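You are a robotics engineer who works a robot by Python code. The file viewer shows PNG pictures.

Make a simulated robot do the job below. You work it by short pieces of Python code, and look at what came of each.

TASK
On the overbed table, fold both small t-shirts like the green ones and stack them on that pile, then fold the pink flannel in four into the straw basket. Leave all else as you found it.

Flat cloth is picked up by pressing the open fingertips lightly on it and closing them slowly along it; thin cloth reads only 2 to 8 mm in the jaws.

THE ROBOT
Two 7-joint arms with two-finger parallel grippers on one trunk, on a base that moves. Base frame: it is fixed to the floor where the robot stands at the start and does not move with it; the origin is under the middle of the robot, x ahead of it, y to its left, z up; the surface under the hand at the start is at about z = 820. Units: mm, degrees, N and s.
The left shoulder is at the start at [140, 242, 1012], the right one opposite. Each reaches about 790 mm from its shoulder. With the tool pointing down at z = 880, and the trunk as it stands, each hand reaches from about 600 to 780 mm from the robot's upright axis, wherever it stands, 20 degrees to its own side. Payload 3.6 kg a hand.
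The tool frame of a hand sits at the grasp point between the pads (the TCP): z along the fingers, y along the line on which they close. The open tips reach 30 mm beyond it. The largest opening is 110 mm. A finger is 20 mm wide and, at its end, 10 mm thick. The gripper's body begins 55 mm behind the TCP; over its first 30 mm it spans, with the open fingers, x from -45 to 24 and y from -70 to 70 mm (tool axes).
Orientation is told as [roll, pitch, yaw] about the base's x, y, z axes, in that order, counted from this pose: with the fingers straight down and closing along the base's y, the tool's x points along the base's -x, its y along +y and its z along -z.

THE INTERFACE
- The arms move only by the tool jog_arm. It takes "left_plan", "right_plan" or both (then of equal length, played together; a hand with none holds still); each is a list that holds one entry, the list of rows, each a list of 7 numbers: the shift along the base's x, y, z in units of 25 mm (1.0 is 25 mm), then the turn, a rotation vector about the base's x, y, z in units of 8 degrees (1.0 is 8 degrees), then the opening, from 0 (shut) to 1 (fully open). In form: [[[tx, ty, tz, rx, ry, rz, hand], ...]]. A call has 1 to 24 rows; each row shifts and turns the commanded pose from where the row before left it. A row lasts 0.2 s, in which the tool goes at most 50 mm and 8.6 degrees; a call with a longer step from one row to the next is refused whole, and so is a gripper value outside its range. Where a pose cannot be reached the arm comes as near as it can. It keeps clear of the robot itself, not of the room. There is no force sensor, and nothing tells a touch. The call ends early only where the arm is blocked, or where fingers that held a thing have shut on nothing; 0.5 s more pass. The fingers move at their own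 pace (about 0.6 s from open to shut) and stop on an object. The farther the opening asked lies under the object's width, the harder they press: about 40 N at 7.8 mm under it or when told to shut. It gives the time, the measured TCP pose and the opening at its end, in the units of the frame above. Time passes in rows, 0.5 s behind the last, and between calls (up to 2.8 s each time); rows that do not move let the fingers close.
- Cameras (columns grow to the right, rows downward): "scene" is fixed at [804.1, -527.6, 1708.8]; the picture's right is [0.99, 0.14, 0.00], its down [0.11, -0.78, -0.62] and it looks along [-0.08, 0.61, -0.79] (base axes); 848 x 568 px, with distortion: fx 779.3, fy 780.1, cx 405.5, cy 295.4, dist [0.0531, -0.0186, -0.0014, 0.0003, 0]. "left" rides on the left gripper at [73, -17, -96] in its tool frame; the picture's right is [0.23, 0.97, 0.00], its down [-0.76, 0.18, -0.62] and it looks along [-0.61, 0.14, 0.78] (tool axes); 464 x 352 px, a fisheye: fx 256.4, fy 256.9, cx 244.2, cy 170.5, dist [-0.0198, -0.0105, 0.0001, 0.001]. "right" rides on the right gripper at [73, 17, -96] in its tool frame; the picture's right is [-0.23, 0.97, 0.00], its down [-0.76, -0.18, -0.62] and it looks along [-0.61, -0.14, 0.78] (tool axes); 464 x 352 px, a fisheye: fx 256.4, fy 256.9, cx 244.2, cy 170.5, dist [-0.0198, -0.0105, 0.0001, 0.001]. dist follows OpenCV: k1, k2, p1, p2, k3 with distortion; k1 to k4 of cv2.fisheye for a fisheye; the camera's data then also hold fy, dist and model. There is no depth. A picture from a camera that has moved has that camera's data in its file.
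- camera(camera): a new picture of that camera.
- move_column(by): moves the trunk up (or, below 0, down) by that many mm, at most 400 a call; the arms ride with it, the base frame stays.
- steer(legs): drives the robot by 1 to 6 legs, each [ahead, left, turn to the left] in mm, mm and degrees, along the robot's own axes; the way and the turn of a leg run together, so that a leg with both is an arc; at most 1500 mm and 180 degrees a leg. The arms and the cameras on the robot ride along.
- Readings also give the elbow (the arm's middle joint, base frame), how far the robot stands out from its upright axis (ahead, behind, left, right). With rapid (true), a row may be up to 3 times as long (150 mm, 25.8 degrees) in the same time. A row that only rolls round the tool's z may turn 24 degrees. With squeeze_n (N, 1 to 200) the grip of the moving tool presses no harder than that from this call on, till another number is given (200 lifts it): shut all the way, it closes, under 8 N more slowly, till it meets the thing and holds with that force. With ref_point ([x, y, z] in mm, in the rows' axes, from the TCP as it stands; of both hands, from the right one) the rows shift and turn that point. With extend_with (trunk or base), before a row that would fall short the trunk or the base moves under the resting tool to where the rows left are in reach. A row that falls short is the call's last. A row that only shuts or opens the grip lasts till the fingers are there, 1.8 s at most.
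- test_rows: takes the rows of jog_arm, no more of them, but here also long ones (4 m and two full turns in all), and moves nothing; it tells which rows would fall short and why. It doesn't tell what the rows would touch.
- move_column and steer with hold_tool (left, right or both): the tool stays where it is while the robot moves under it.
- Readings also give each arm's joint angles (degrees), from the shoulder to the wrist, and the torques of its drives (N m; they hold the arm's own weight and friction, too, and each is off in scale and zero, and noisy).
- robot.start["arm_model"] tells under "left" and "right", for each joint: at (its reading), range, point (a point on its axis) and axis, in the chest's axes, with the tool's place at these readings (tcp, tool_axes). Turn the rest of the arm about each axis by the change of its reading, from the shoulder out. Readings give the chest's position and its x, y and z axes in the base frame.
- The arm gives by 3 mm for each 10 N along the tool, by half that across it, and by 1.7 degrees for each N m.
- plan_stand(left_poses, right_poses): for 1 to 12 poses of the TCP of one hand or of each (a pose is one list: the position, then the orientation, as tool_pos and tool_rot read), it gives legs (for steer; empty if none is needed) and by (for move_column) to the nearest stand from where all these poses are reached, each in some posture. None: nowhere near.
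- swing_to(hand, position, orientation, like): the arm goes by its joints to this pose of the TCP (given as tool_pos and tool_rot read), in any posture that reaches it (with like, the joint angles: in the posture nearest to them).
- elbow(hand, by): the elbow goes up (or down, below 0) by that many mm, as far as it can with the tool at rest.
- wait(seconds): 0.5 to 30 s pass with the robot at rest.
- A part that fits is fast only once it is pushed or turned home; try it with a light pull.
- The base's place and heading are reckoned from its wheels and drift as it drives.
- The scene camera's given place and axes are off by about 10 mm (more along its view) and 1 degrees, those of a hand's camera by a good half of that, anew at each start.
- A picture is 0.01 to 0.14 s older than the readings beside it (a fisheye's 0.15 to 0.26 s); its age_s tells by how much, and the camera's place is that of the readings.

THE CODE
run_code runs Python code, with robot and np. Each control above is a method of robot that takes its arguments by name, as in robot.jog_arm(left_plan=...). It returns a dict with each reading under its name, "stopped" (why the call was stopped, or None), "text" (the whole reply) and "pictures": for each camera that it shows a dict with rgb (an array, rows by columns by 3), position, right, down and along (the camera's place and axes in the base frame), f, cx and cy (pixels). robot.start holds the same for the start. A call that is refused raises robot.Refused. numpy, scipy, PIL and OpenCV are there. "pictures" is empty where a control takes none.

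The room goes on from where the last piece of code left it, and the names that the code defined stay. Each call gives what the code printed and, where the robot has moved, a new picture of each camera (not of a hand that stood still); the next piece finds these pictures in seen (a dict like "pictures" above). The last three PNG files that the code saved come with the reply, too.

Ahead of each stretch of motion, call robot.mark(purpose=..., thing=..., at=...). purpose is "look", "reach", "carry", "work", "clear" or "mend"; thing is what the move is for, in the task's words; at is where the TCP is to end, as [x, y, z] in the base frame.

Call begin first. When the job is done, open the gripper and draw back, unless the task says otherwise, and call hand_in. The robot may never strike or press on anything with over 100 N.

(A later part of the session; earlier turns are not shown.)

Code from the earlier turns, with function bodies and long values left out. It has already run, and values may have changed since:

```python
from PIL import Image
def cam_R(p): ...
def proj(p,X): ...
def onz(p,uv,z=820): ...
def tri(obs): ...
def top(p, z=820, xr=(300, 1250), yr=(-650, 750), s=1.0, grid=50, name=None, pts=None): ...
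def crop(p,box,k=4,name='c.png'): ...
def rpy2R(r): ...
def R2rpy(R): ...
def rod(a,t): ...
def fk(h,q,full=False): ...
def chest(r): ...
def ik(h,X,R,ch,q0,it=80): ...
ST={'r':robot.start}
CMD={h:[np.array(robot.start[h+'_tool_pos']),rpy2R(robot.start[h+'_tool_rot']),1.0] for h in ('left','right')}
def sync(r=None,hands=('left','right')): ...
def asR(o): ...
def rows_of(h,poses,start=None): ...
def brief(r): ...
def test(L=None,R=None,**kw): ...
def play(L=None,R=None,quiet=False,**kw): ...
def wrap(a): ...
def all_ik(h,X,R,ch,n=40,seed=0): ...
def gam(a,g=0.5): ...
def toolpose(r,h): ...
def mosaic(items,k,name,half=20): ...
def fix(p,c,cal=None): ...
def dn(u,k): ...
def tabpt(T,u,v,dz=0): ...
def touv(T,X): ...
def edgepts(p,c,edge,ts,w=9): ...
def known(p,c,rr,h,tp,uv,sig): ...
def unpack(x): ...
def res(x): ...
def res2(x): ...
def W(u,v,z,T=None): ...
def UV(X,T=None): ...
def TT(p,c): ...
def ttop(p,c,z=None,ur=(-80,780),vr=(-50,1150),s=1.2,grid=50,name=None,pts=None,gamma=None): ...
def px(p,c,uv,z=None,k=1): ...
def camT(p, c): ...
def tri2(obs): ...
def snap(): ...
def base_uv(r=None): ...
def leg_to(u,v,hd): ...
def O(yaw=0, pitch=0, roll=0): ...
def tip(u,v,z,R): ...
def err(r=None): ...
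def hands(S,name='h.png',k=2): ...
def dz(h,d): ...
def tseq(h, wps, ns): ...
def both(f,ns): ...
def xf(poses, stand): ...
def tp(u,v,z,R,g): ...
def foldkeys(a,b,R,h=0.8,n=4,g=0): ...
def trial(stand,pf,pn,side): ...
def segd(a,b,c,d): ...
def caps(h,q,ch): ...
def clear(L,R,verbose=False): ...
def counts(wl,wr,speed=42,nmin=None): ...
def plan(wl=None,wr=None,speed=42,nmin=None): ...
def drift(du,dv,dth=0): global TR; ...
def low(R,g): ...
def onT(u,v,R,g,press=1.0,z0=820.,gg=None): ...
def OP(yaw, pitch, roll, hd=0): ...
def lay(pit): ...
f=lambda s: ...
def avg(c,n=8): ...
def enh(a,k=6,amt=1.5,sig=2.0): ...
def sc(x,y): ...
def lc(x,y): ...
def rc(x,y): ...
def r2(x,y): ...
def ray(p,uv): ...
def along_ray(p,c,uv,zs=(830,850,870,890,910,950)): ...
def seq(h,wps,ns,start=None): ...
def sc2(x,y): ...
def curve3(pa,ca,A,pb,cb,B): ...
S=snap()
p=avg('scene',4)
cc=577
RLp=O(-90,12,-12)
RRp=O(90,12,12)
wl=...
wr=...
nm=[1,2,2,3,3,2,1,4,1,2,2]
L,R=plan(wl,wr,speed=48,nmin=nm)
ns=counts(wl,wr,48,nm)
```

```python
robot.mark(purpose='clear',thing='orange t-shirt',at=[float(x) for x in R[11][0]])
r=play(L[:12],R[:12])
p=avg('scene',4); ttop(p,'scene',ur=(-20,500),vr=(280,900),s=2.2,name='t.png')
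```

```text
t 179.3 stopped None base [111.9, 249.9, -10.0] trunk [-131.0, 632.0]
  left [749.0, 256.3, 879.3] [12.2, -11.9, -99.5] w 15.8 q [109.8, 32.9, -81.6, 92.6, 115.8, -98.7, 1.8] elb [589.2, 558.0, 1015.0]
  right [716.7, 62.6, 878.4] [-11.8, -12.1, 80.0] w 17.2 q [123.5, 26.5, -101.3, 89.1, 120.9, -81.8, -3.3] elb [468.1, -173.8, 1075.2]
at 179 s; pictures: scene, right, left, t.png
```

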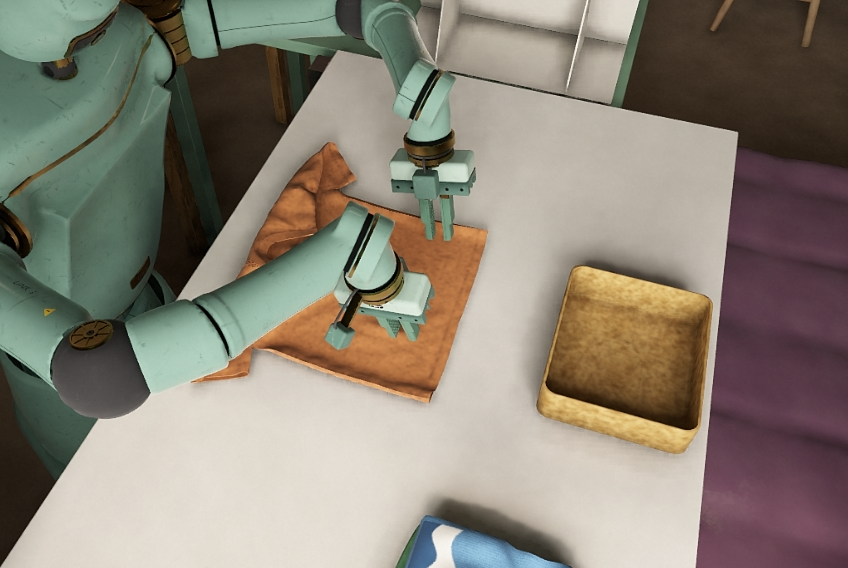

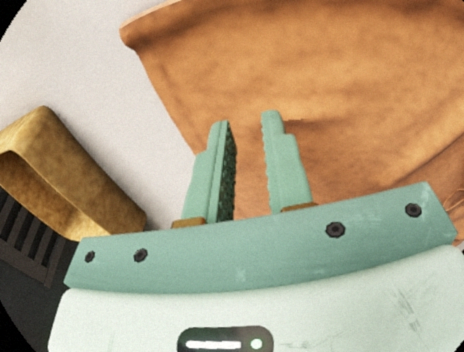

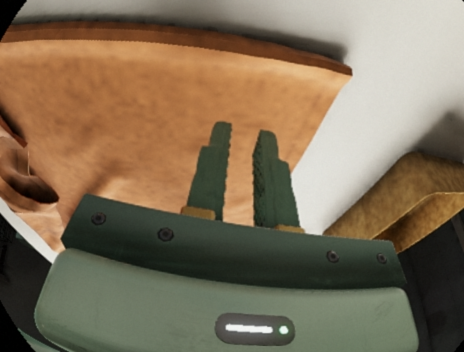

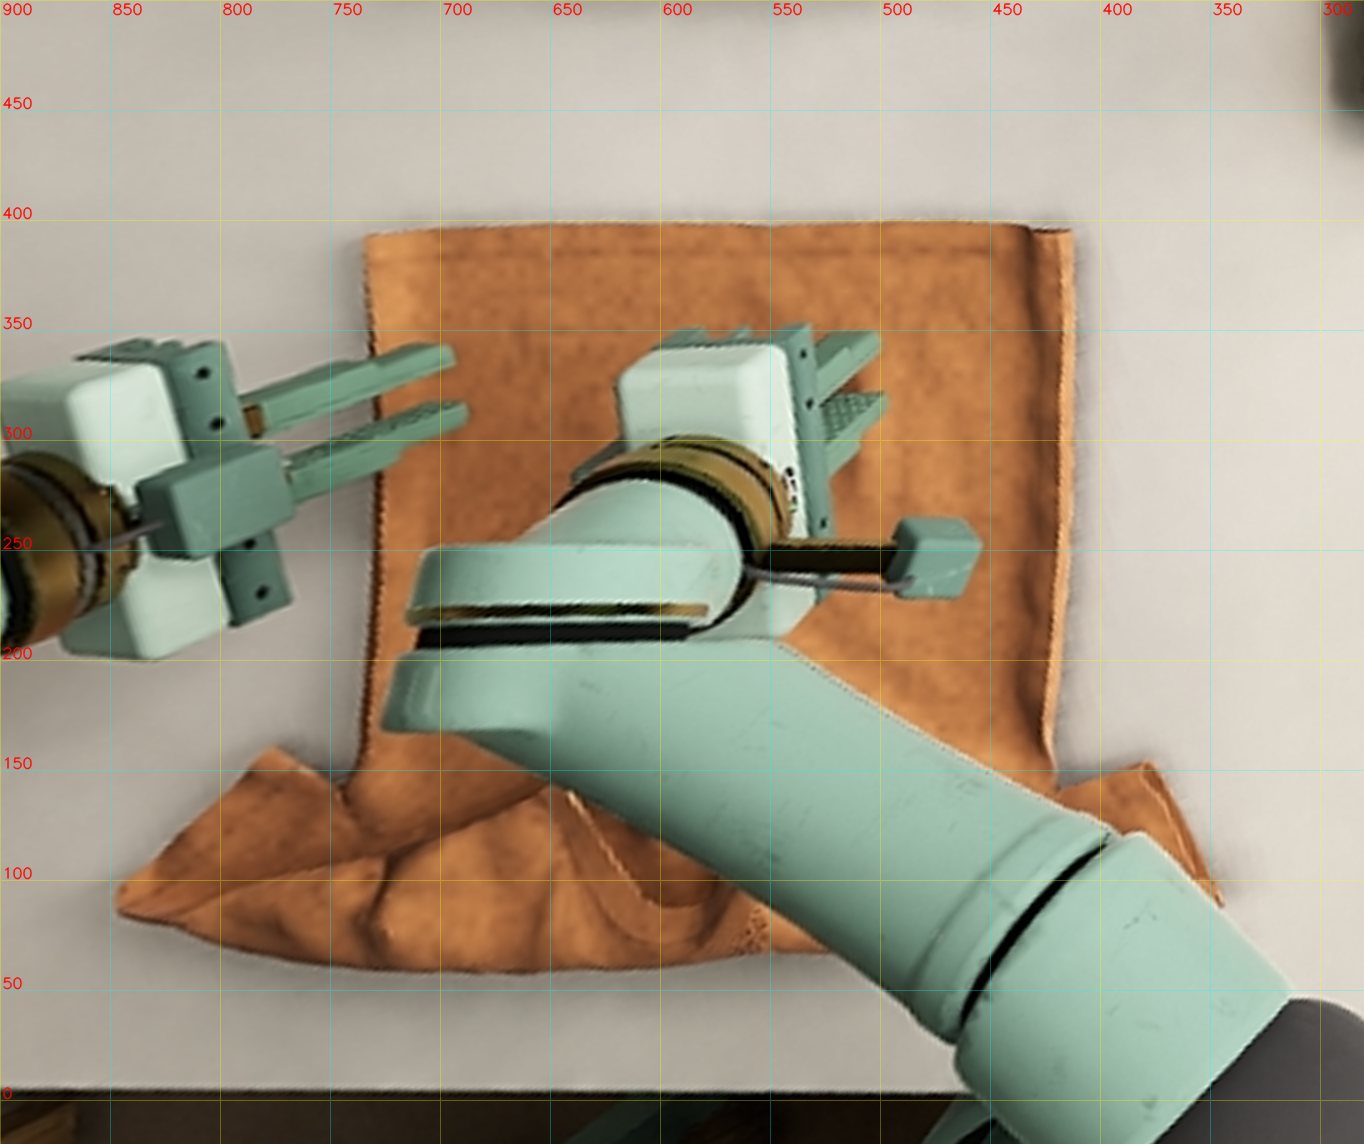

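```python
robot.mark(purpose='work',thing='orange t-shirt',at=[float(x) for x in R[18][0]])
r=play(L[12:],R[12:])
ps=avg('scene',4); pl=avg('left',4); pr=avg('right',4); ttop(ps,'scene',ur=(-20,520),vr=(280,900),s=2.2,name='t.png')
Image.fromarray(np.hstack([enh(gam(pl['rgb'],0.8),2,0.8),enh(pr['rgb'],2,0.8)])).save('h.png')
```

```text
t 182.2 stopped None base [111.9, 249.9, -10.0] trunk [-131.0, 632.0]
  left [659.6, 287.1, 933.0] [0.7, -15.9, -99.7] w 39.8 q [116.3, 41.8, -79.9, 106.1, 138.3, -106.1, 10.3] elb [568.1, 603.0, 1046.0]
  right [621.8, 64.0, 933.4] [-0.4, -15.9, 80.3] w 40.4 q [130.6, 35.5, -98.4, 103.5, 139.8, -89.5, 2.0] elb [429.0, -211.9, 1105.0]
at 182 s; pictures: scene, right, left, t.png, h.png
```

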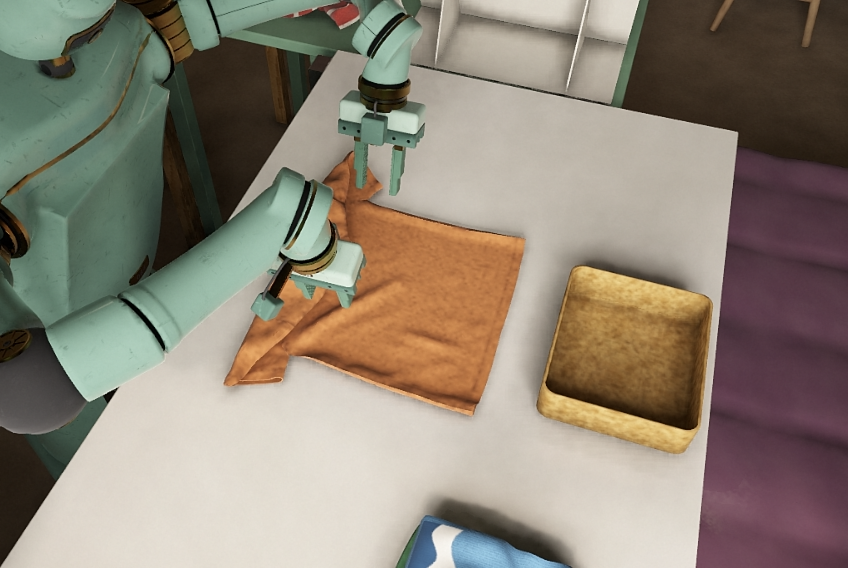

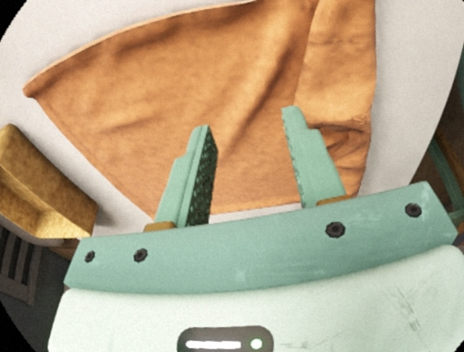

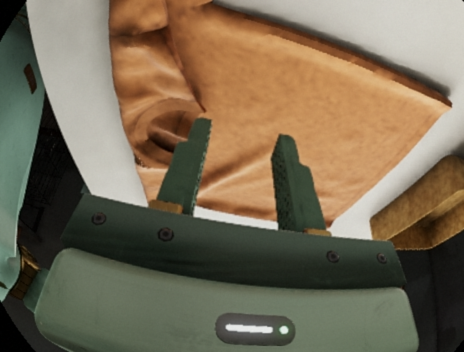

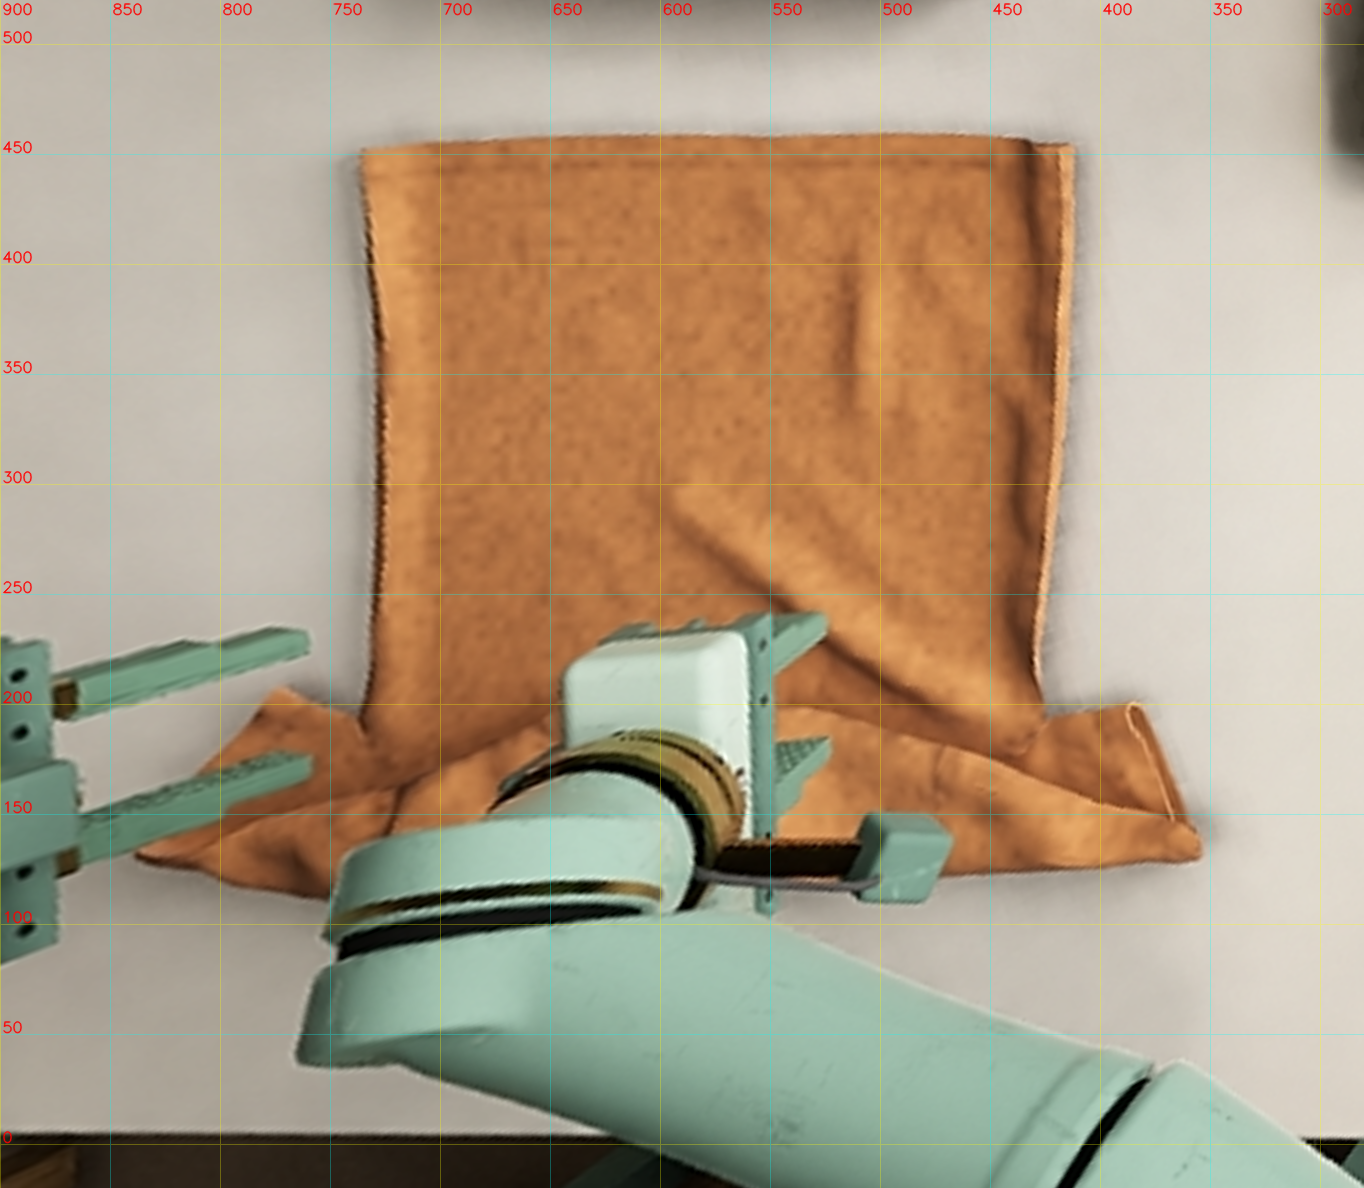

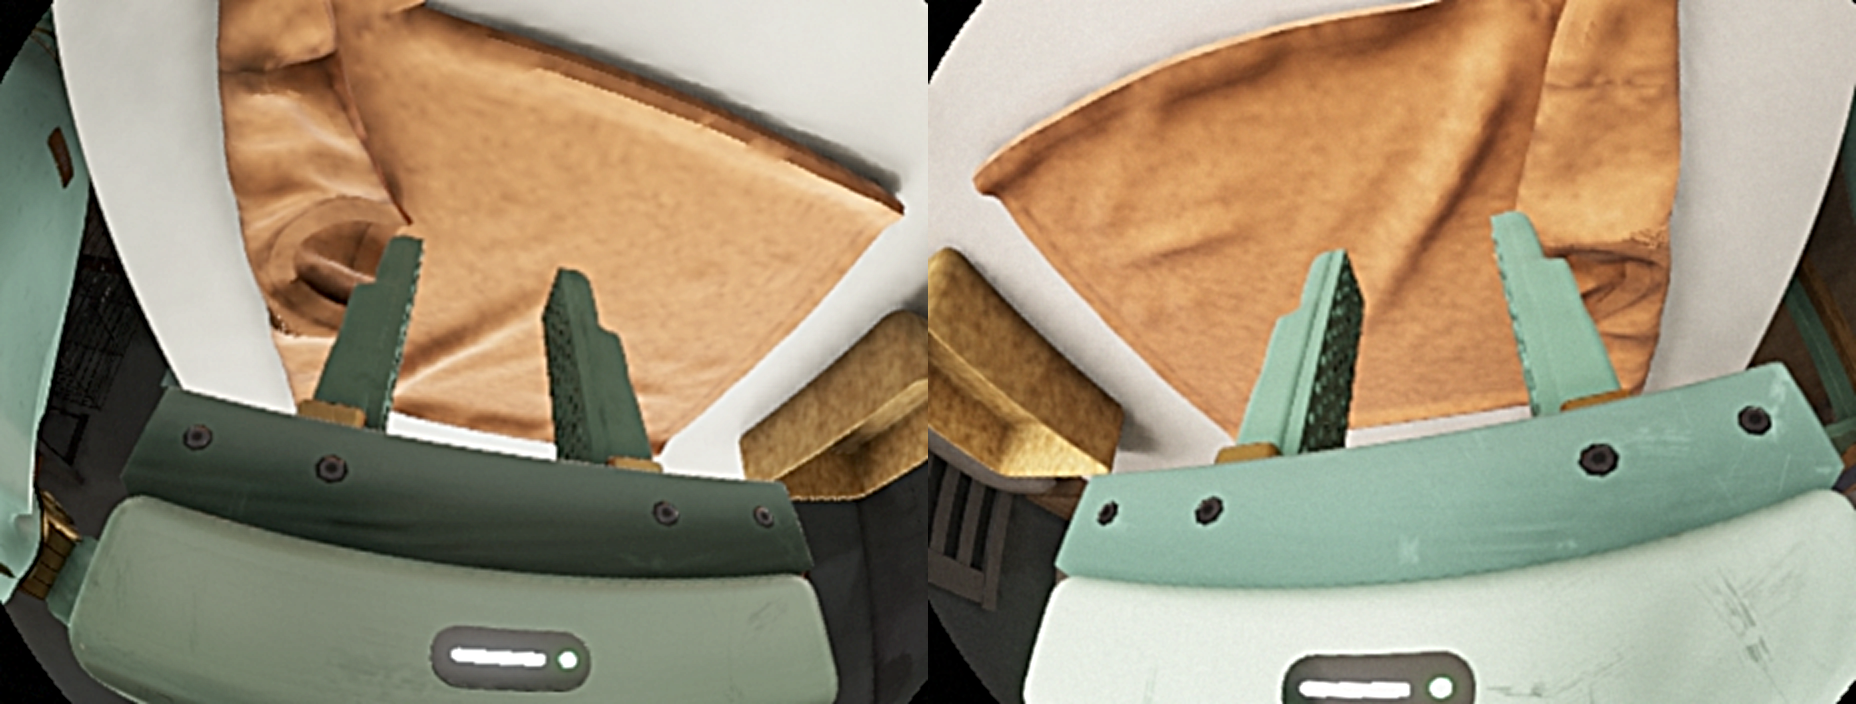

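```python
Image.fromarray(enh(gam(pl['rgb'][0:190,95:235],0.8),7,1.2)).save('l.png'); Image.fromarray(enh(pr['rgb'][0:210,250:400],6,1.2)).save('r.png')
ims=[]
for z in (826,834,842):
    a=ttop(ps,'scene',z=z,ur=(100,240),vr=(400,780),s=1.6,grid=50); b=ttop(pr,'right',z=z,ur=(100,240),vr=(400,780),s=1.6,grid=50); c=ttop(pl,'left',z=z,ur=(100,240),vr=(400,780),s=1.6,grid=50)
    ims.append(np.vstack([a,b,c]))
Image.fromarray(np.hstack(ims)).save('t.png')
```

```text
at 182 s; pictures: l.png, r.png, t.png
```

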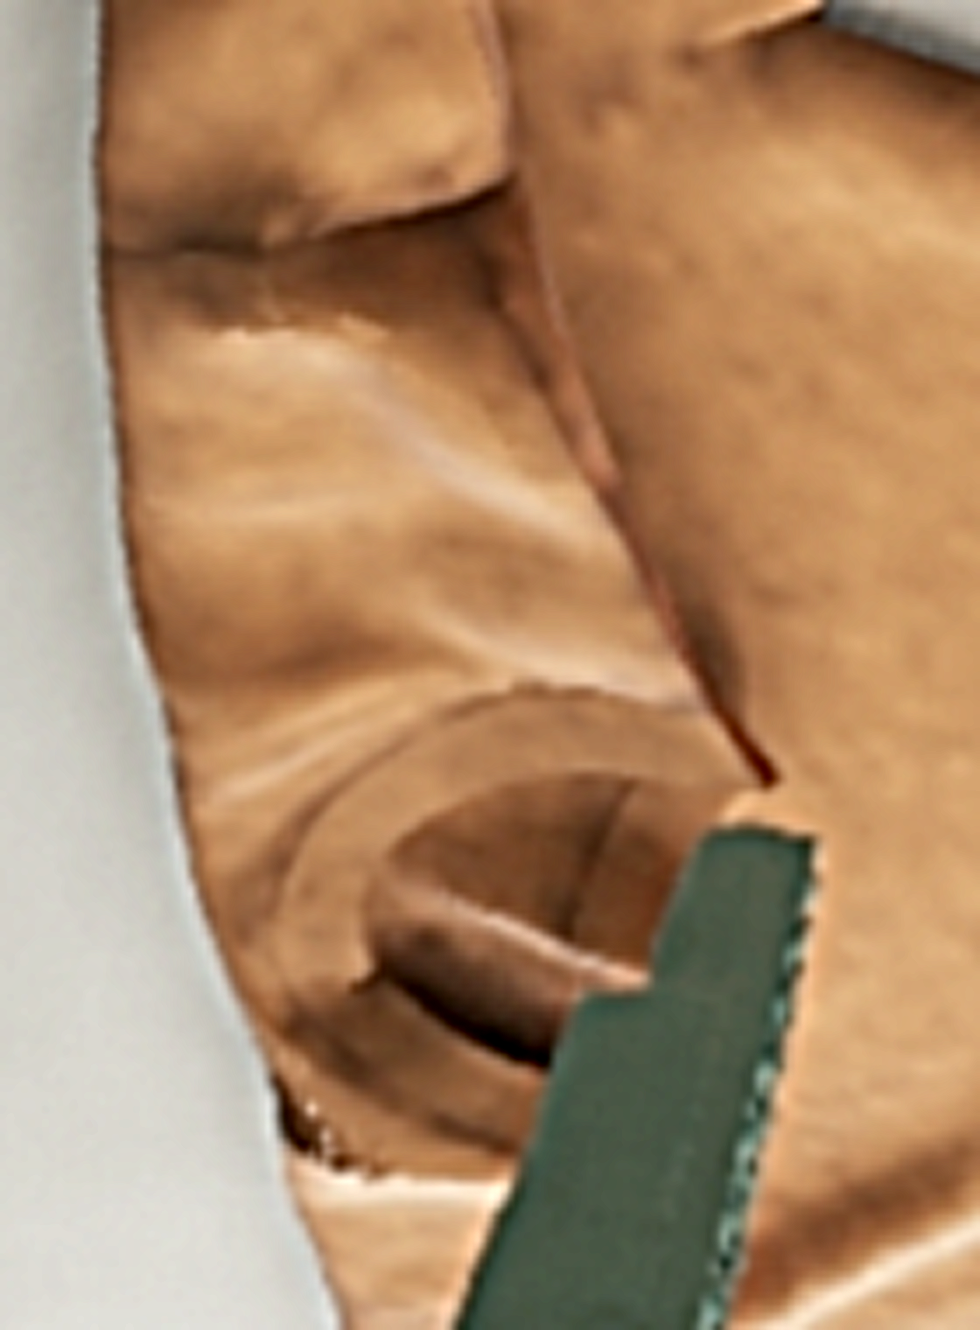

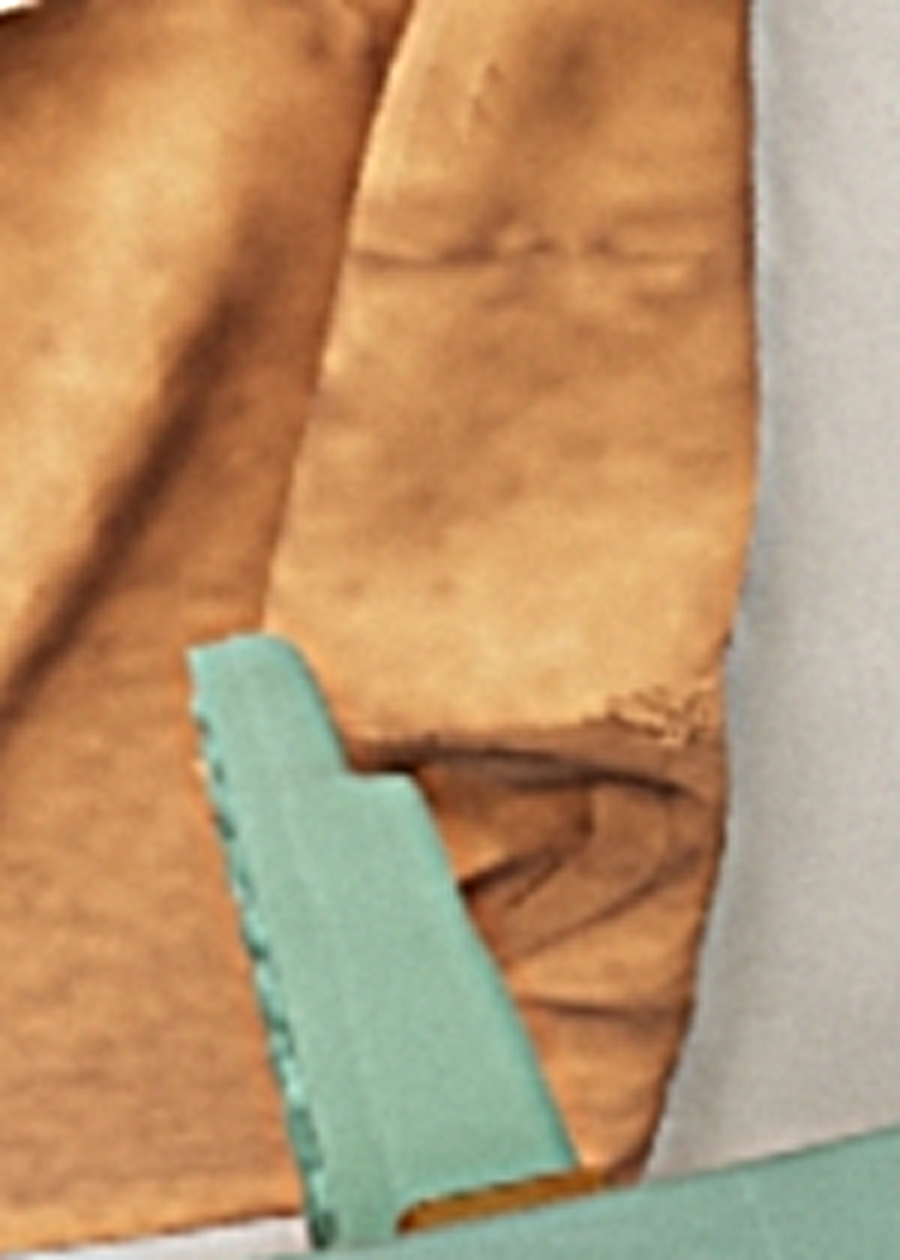

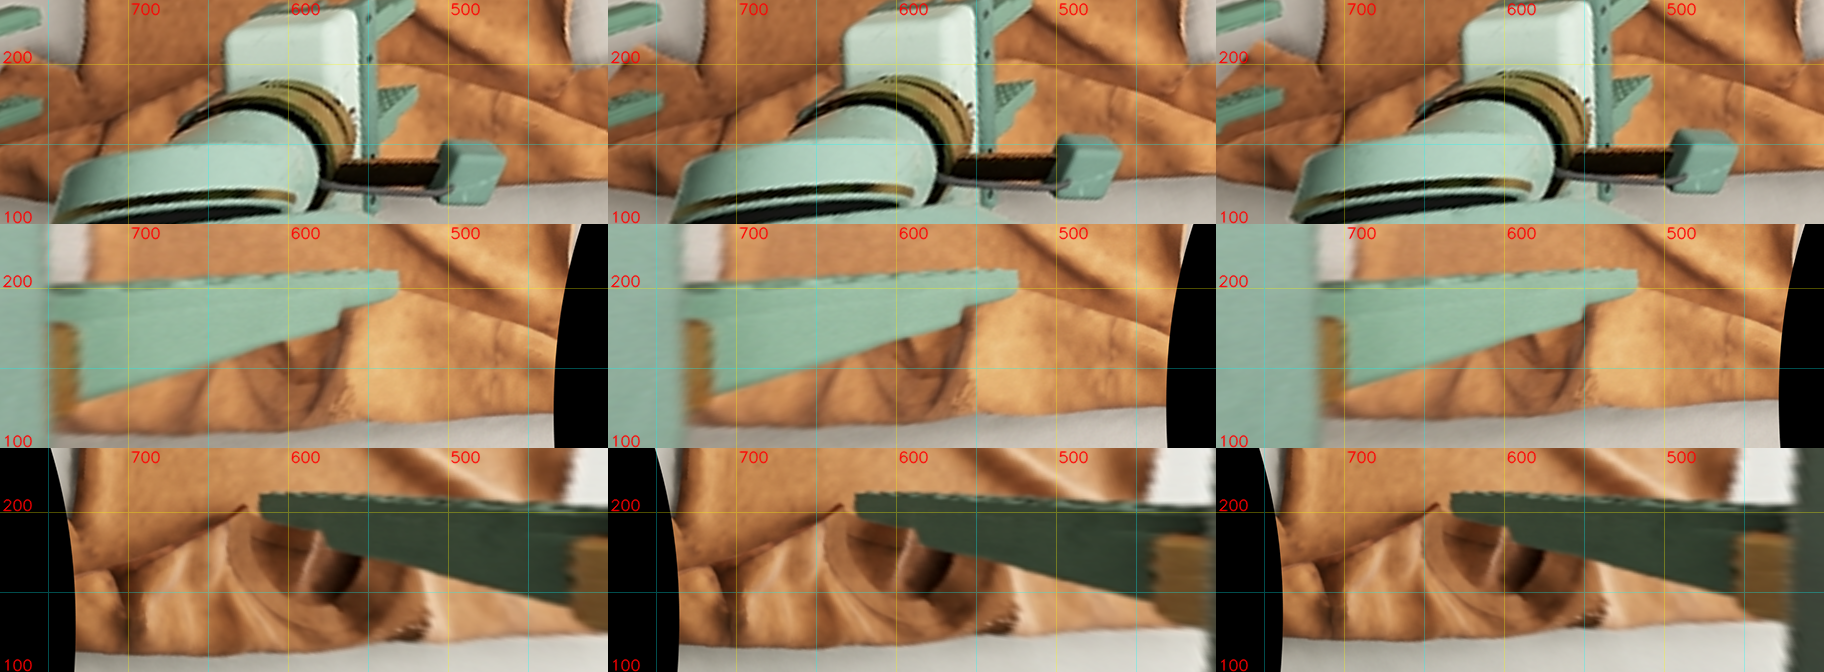

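```python
def scoop(E,ang,yaw0,roll):
    n=np.array([np.cos(np.radians(ang)),np.sin(np.radians(ang))]); Rr=OP(yaw0,-4,roll,ang); E=np.array(E,float)
    c0=E-n*22+n*18; c1=E-n*22+n*4
    return [(*(c0+n*8),858,OP(yaw0,-3,roll*2,ang*0.8),38),(*c0,836,Rr,36),onT(*c0,Rr,36,0,823.3),onT(*c1,Rr,6,0,824.0,gg=0),onT(*c1,Rr,6,0,824.5,gg=0),(*(c1-n*14),852,OP(yaw0,-4,roll,ang*0.7),0)]
wl=scoop((186,670),20,-90,-3); wr=scoop((188,491),-16,90,3)
L,R=plan(wl,wr,nmin=[2,1,2,5,1,2]); print(len(R),test(L,R),clear(L,R))
robot.mark(purpose='reach',thing='orange t-shirt',at=[float(x) for x in R[-4][0]])
r=play(L,R)
ps=avg('scene',4); pl=avg('left',4); pr=avg('right',4)
Image.fromarray(np.hstack([enh(gam(pl['rgb'],0.8),2,0.8),enh(pr['rgb'],2,0.8)])).save('h.png'); Image.fromarray(enh(ps['rgb'][130:420,180:450],4,1.0)).save('c.png')
```

```text
14 every row is in reach [152, 122, 93, 72, 72, 72, 71, 69, 67, 66, 64, 64, 64, 63]
t 185.5 stopped None base [111.9, 249.9, -10.0] trunk [-131.0, 632.0]
  left [578.3, 272.0, 881.8] [-3.6, -3.1, -85.4] w 2.2 q [121.5, 35.6, -92.1, 119.6, 136.2, -103.6, 40.6] elb [578.9, 573.1, 1064.9]
  right [552.6, 109.9, 881.0] [4.2, -3.2, 68.8] w 2.2 q [135.3, 25.2, -107.7, 114.4, 137.9, -85.4, 27.7] elb [453.0, -166.1, 1130.0]
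at 186 s; pictures: scene, right, left, h.png, c.png
```

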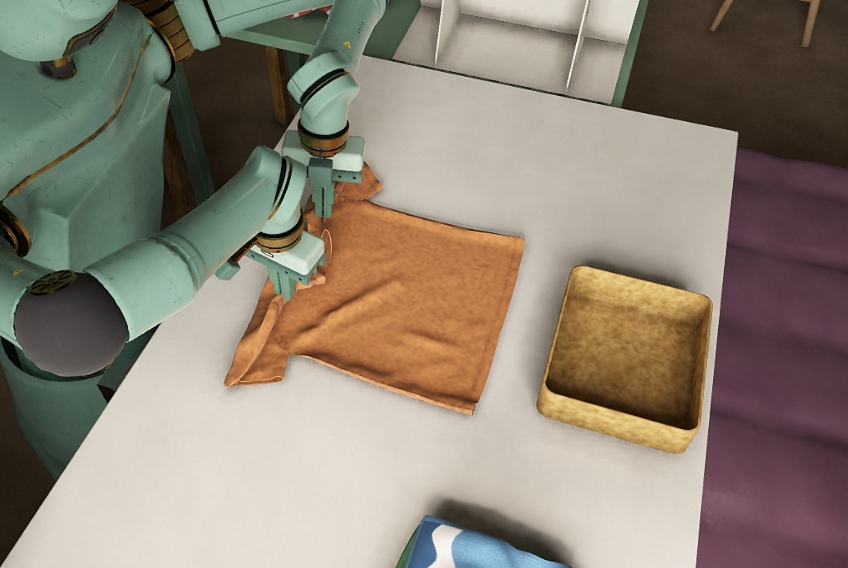

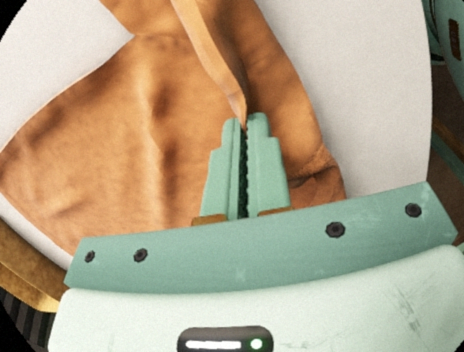

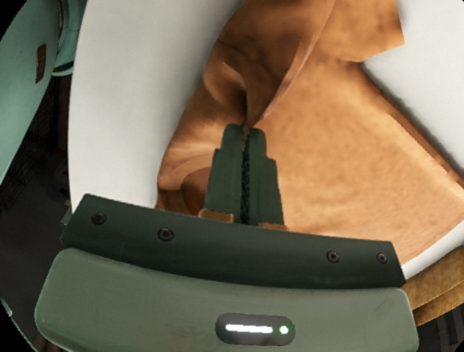

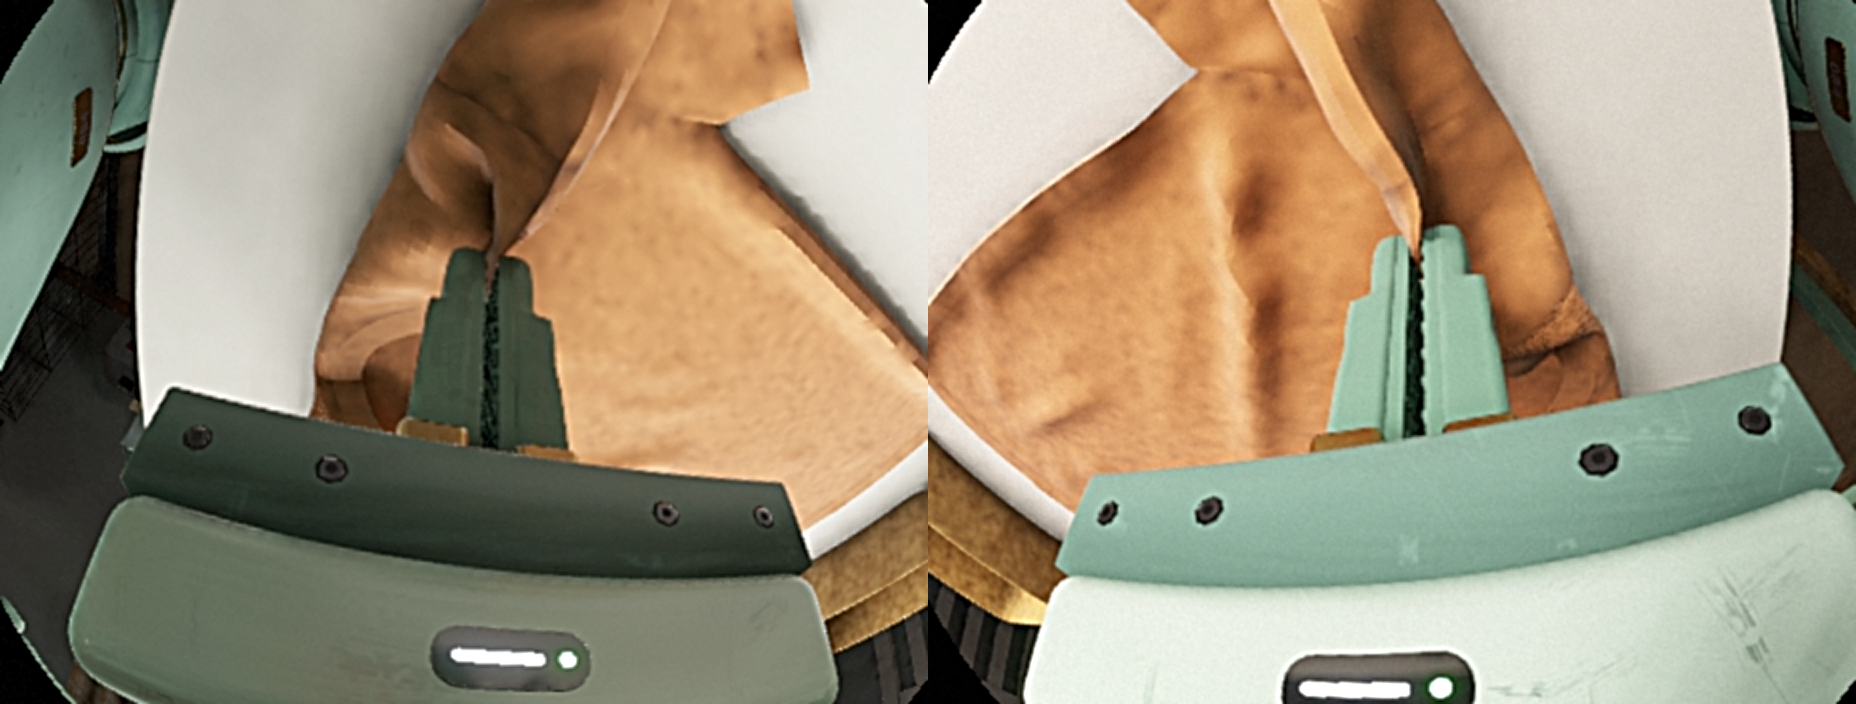

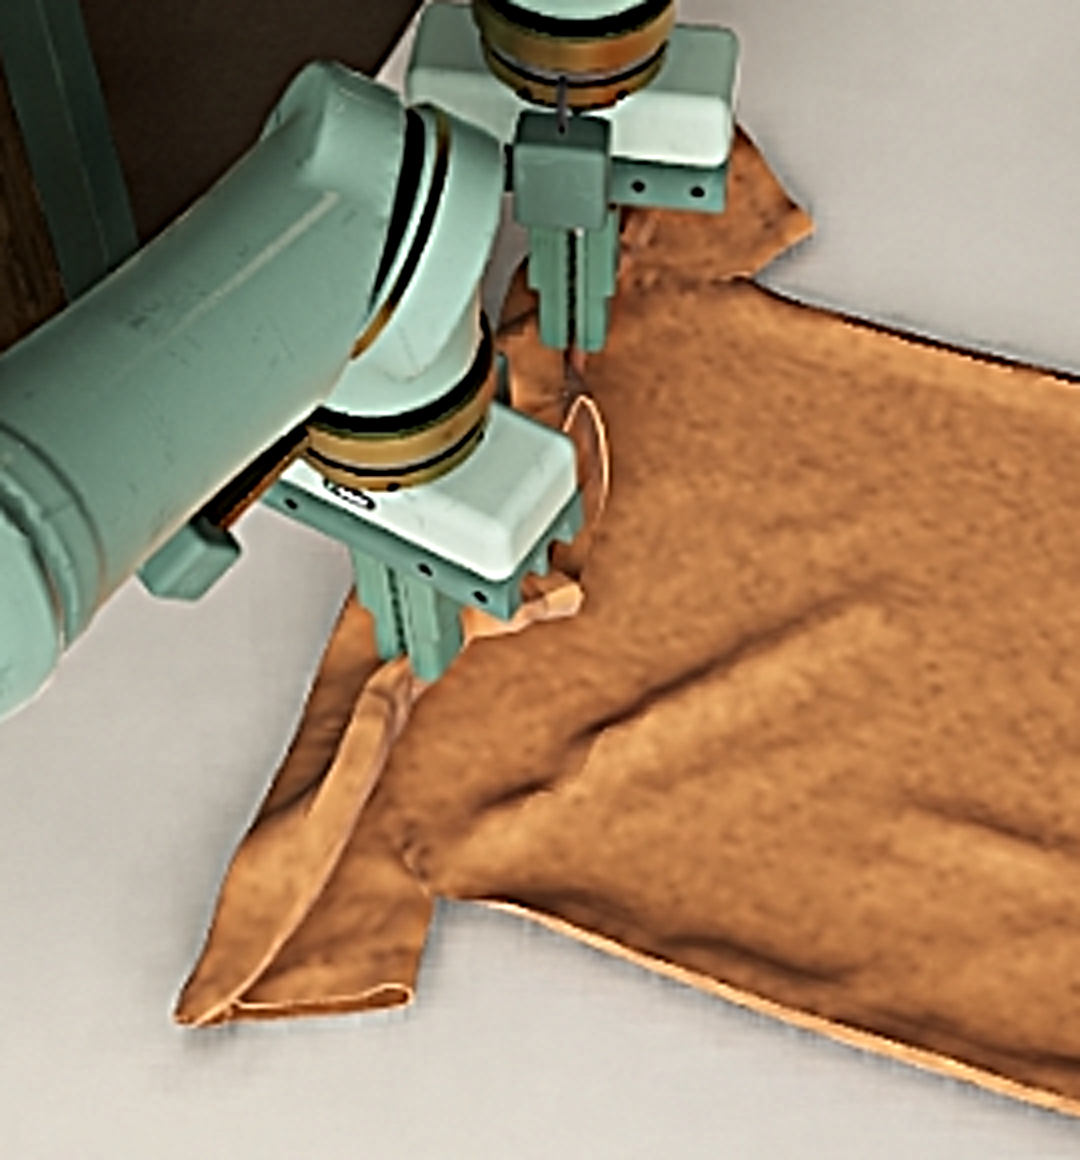

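```python
wl=[(128,664,882,O(-84,-3,-5),0),(85,667,872,O(-94,-2,-5),0),(44,668,832,O(-102,0,-5),0)]
wr=[(130,495,882,O(85,-3,5),0),(87,492,872,O(94,-2,5),0),(48,492,832,O(102,0,5),0)]
L,R=plan(wl,wr,speed=26); print(len(R),test(L,R),clear(L,R))
robot.mark(purpose='work',thing='orange t-shirt',at=[float(x) for x in R[-1][0]])
r=play(L,R); err()
ps=avg('scene',4); pl=avg('left',4); pr=avg('right',4)
Image.fromarray(np.hstack([enh(gam(pl['rgb'],0.8),2,0.8),enh(pr['rgb'],2,0.8)])).save('h.png'); ttop(ps,'scene',ur=(-20,520),vr=(280,900),s=2.2,name='t.png')
```

```text
7 left hand would fall short: row 7 (row 7: joint 4 at its end (1 is at the shoulder); short by 9.0 mm and 1.0 degrees; the last pose is in reach with the trunk moved by 50.0 mm; with extend_with the robot looks for a place from which the rows are in reach) [76, 85, 88, 91, 91, 89, 80]
t 188.0 stopped None base [111.9, 249.9, -10.0] trunk [-131.0, 632.0]
  left [475.7, 299.2, 868.1] [0.7, -4.9, -110.4] w 2.2 q [119.2, 38.8, -88.1, 143.7, 130.9, -101.0, 35.8] elb [574.0, 588.9, 1055.0]
  right [442.6, 120.8, 861.3] [-1.0, -5.0, 92.3] w 2.2 q [134.3, 27.1, -103.2, 139.6, 124.7, -80.2, 29.1] elb [449.1, -174.0, 1126.0]
   left cmd z 861.9 meas-cmd [ 6.84 -0.42  6.21] tq [10.34, 0.43, 5.08, -0.58, 0.04, -0.08, -0.02] w 2.2
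   right cmd z 861.9 meas-cmd [ 0.71  0.43 -0.59] tq [10.1, 0.84, 5.98, -1.27, 0.01, 0.03, -0.05] w 2.2
at 188 s; pictures: scene, right, left, h.png, t.png
```

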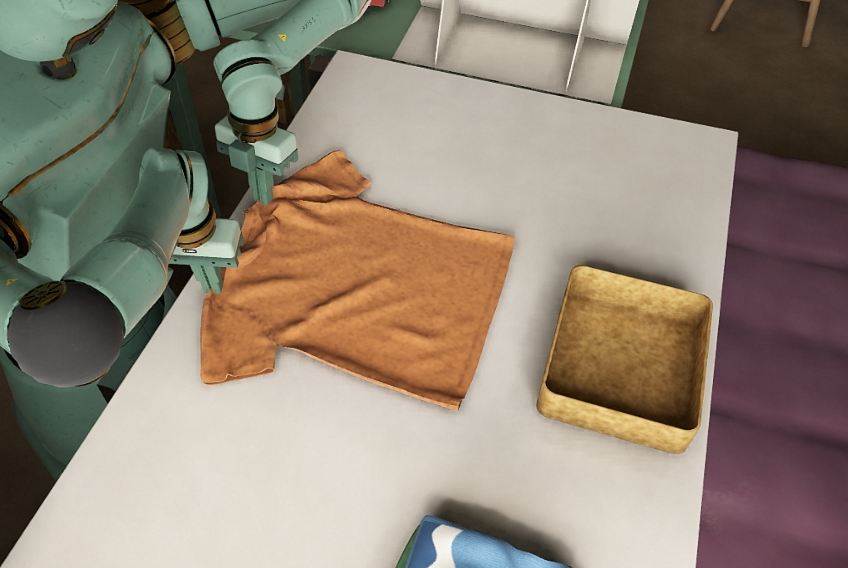

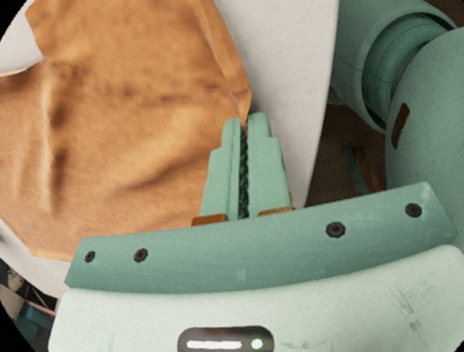

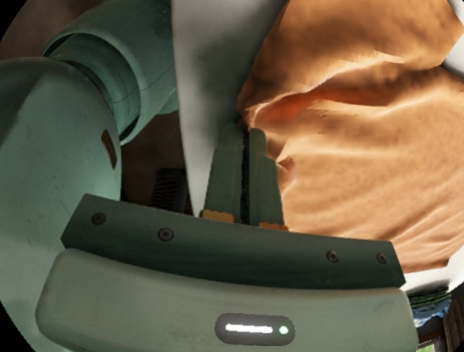

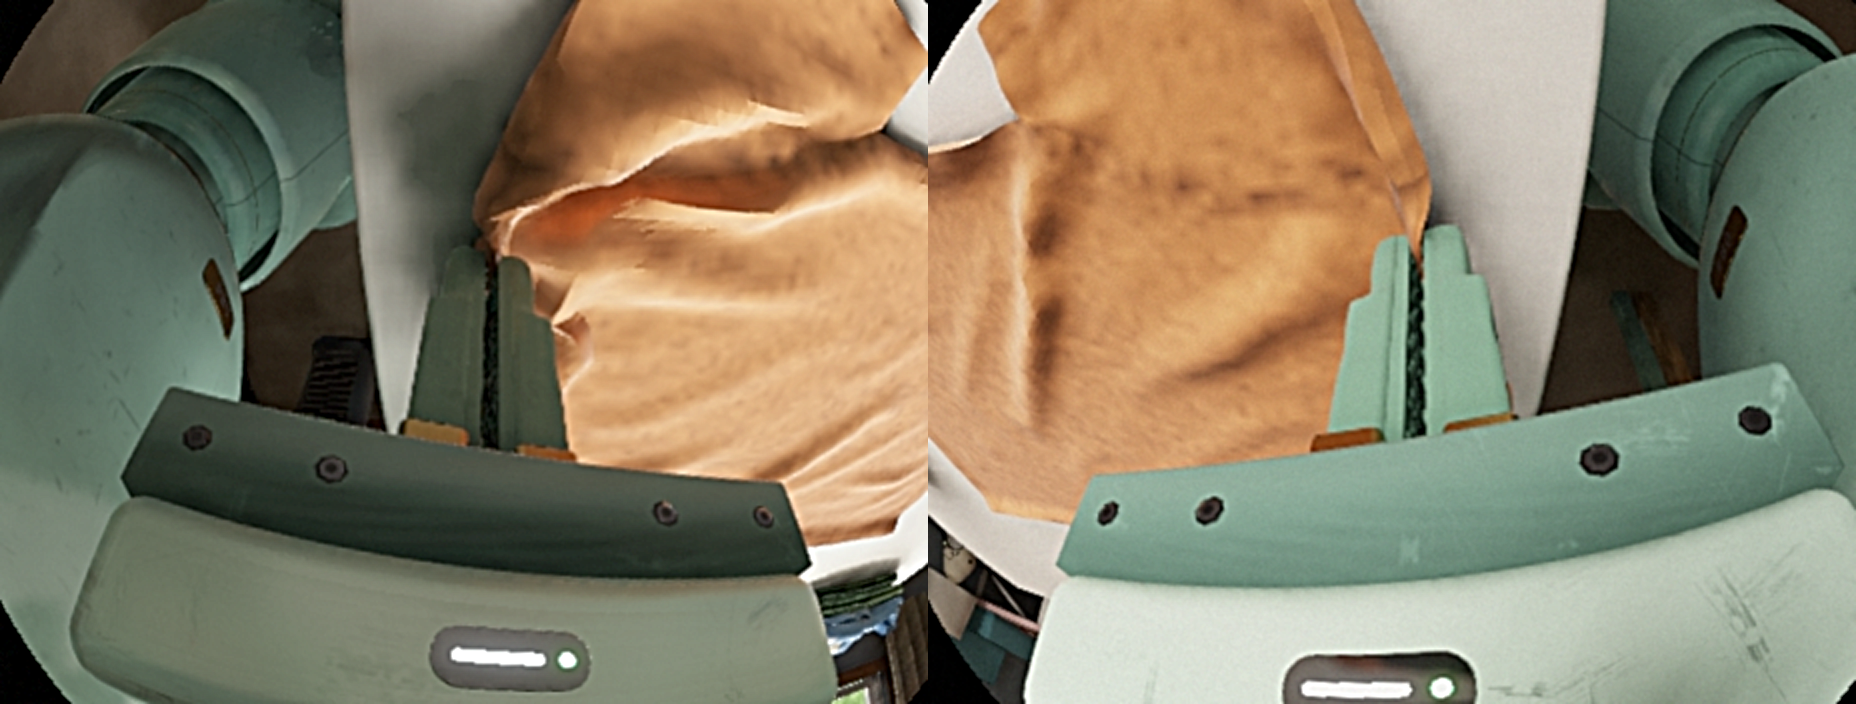

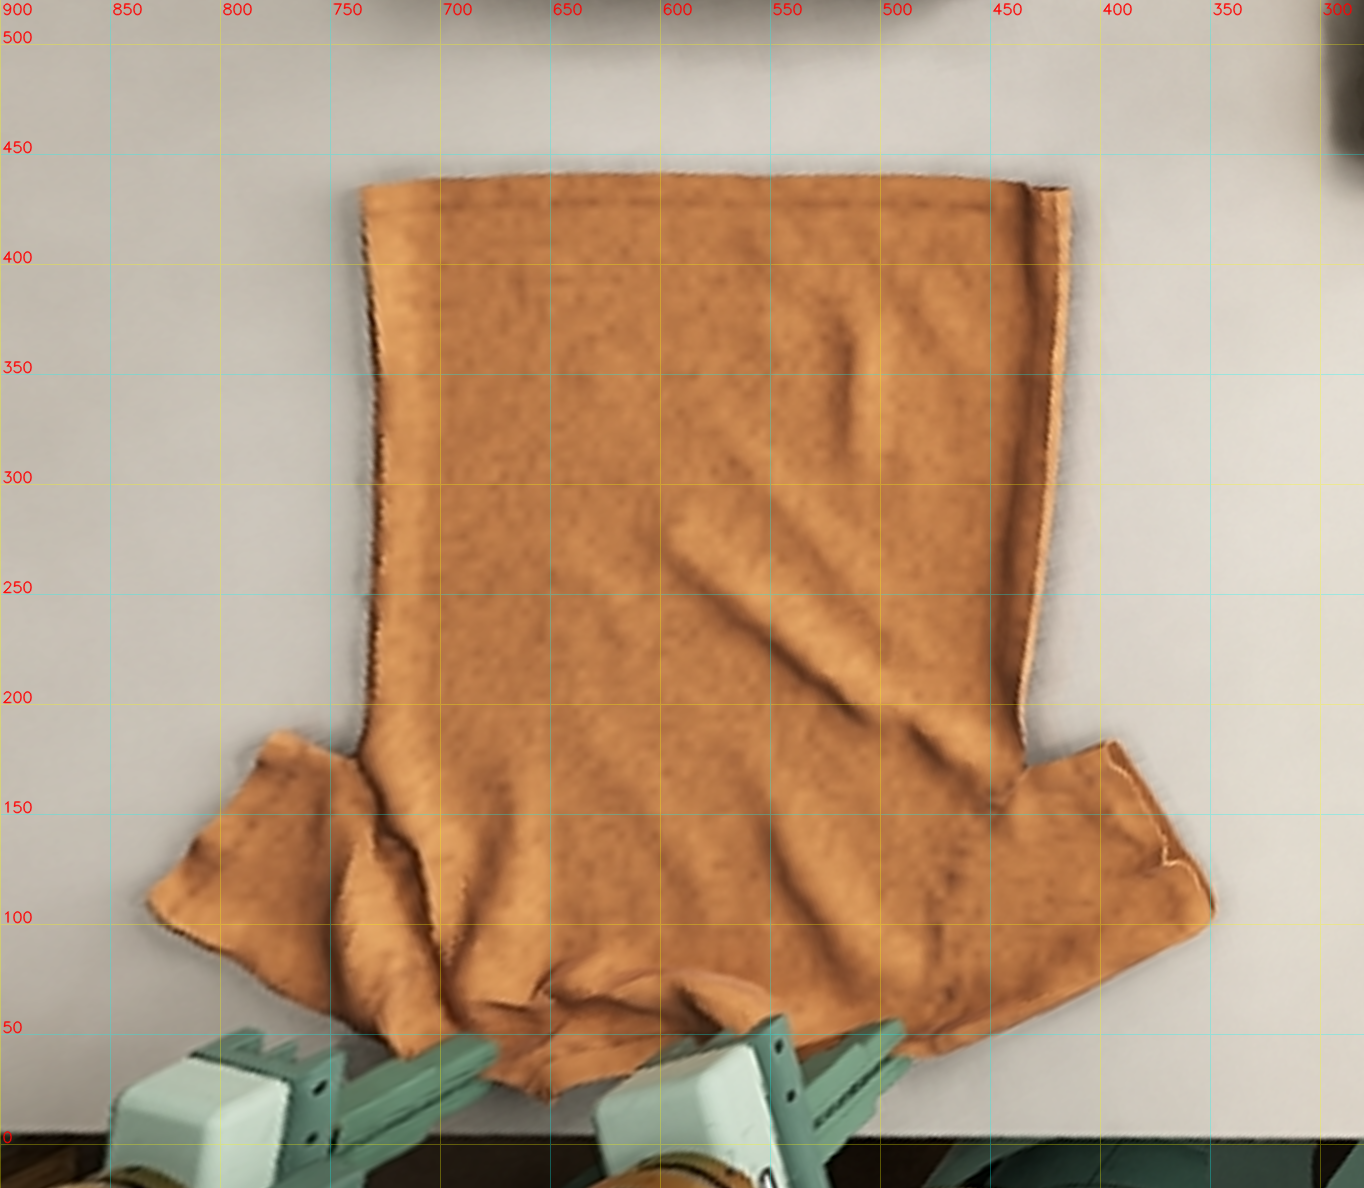

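```python
sync(); print(UV(CMD['left'][0]+30*CMD['left'][1][:,2]),UV(CMD['right'][0]+30*CMD['right'][1][:,2]))
```

```text
[ 50.7 668.8] [ 48.6 492.6]
at 188 s; pictures: none, as the robot has not moved
```

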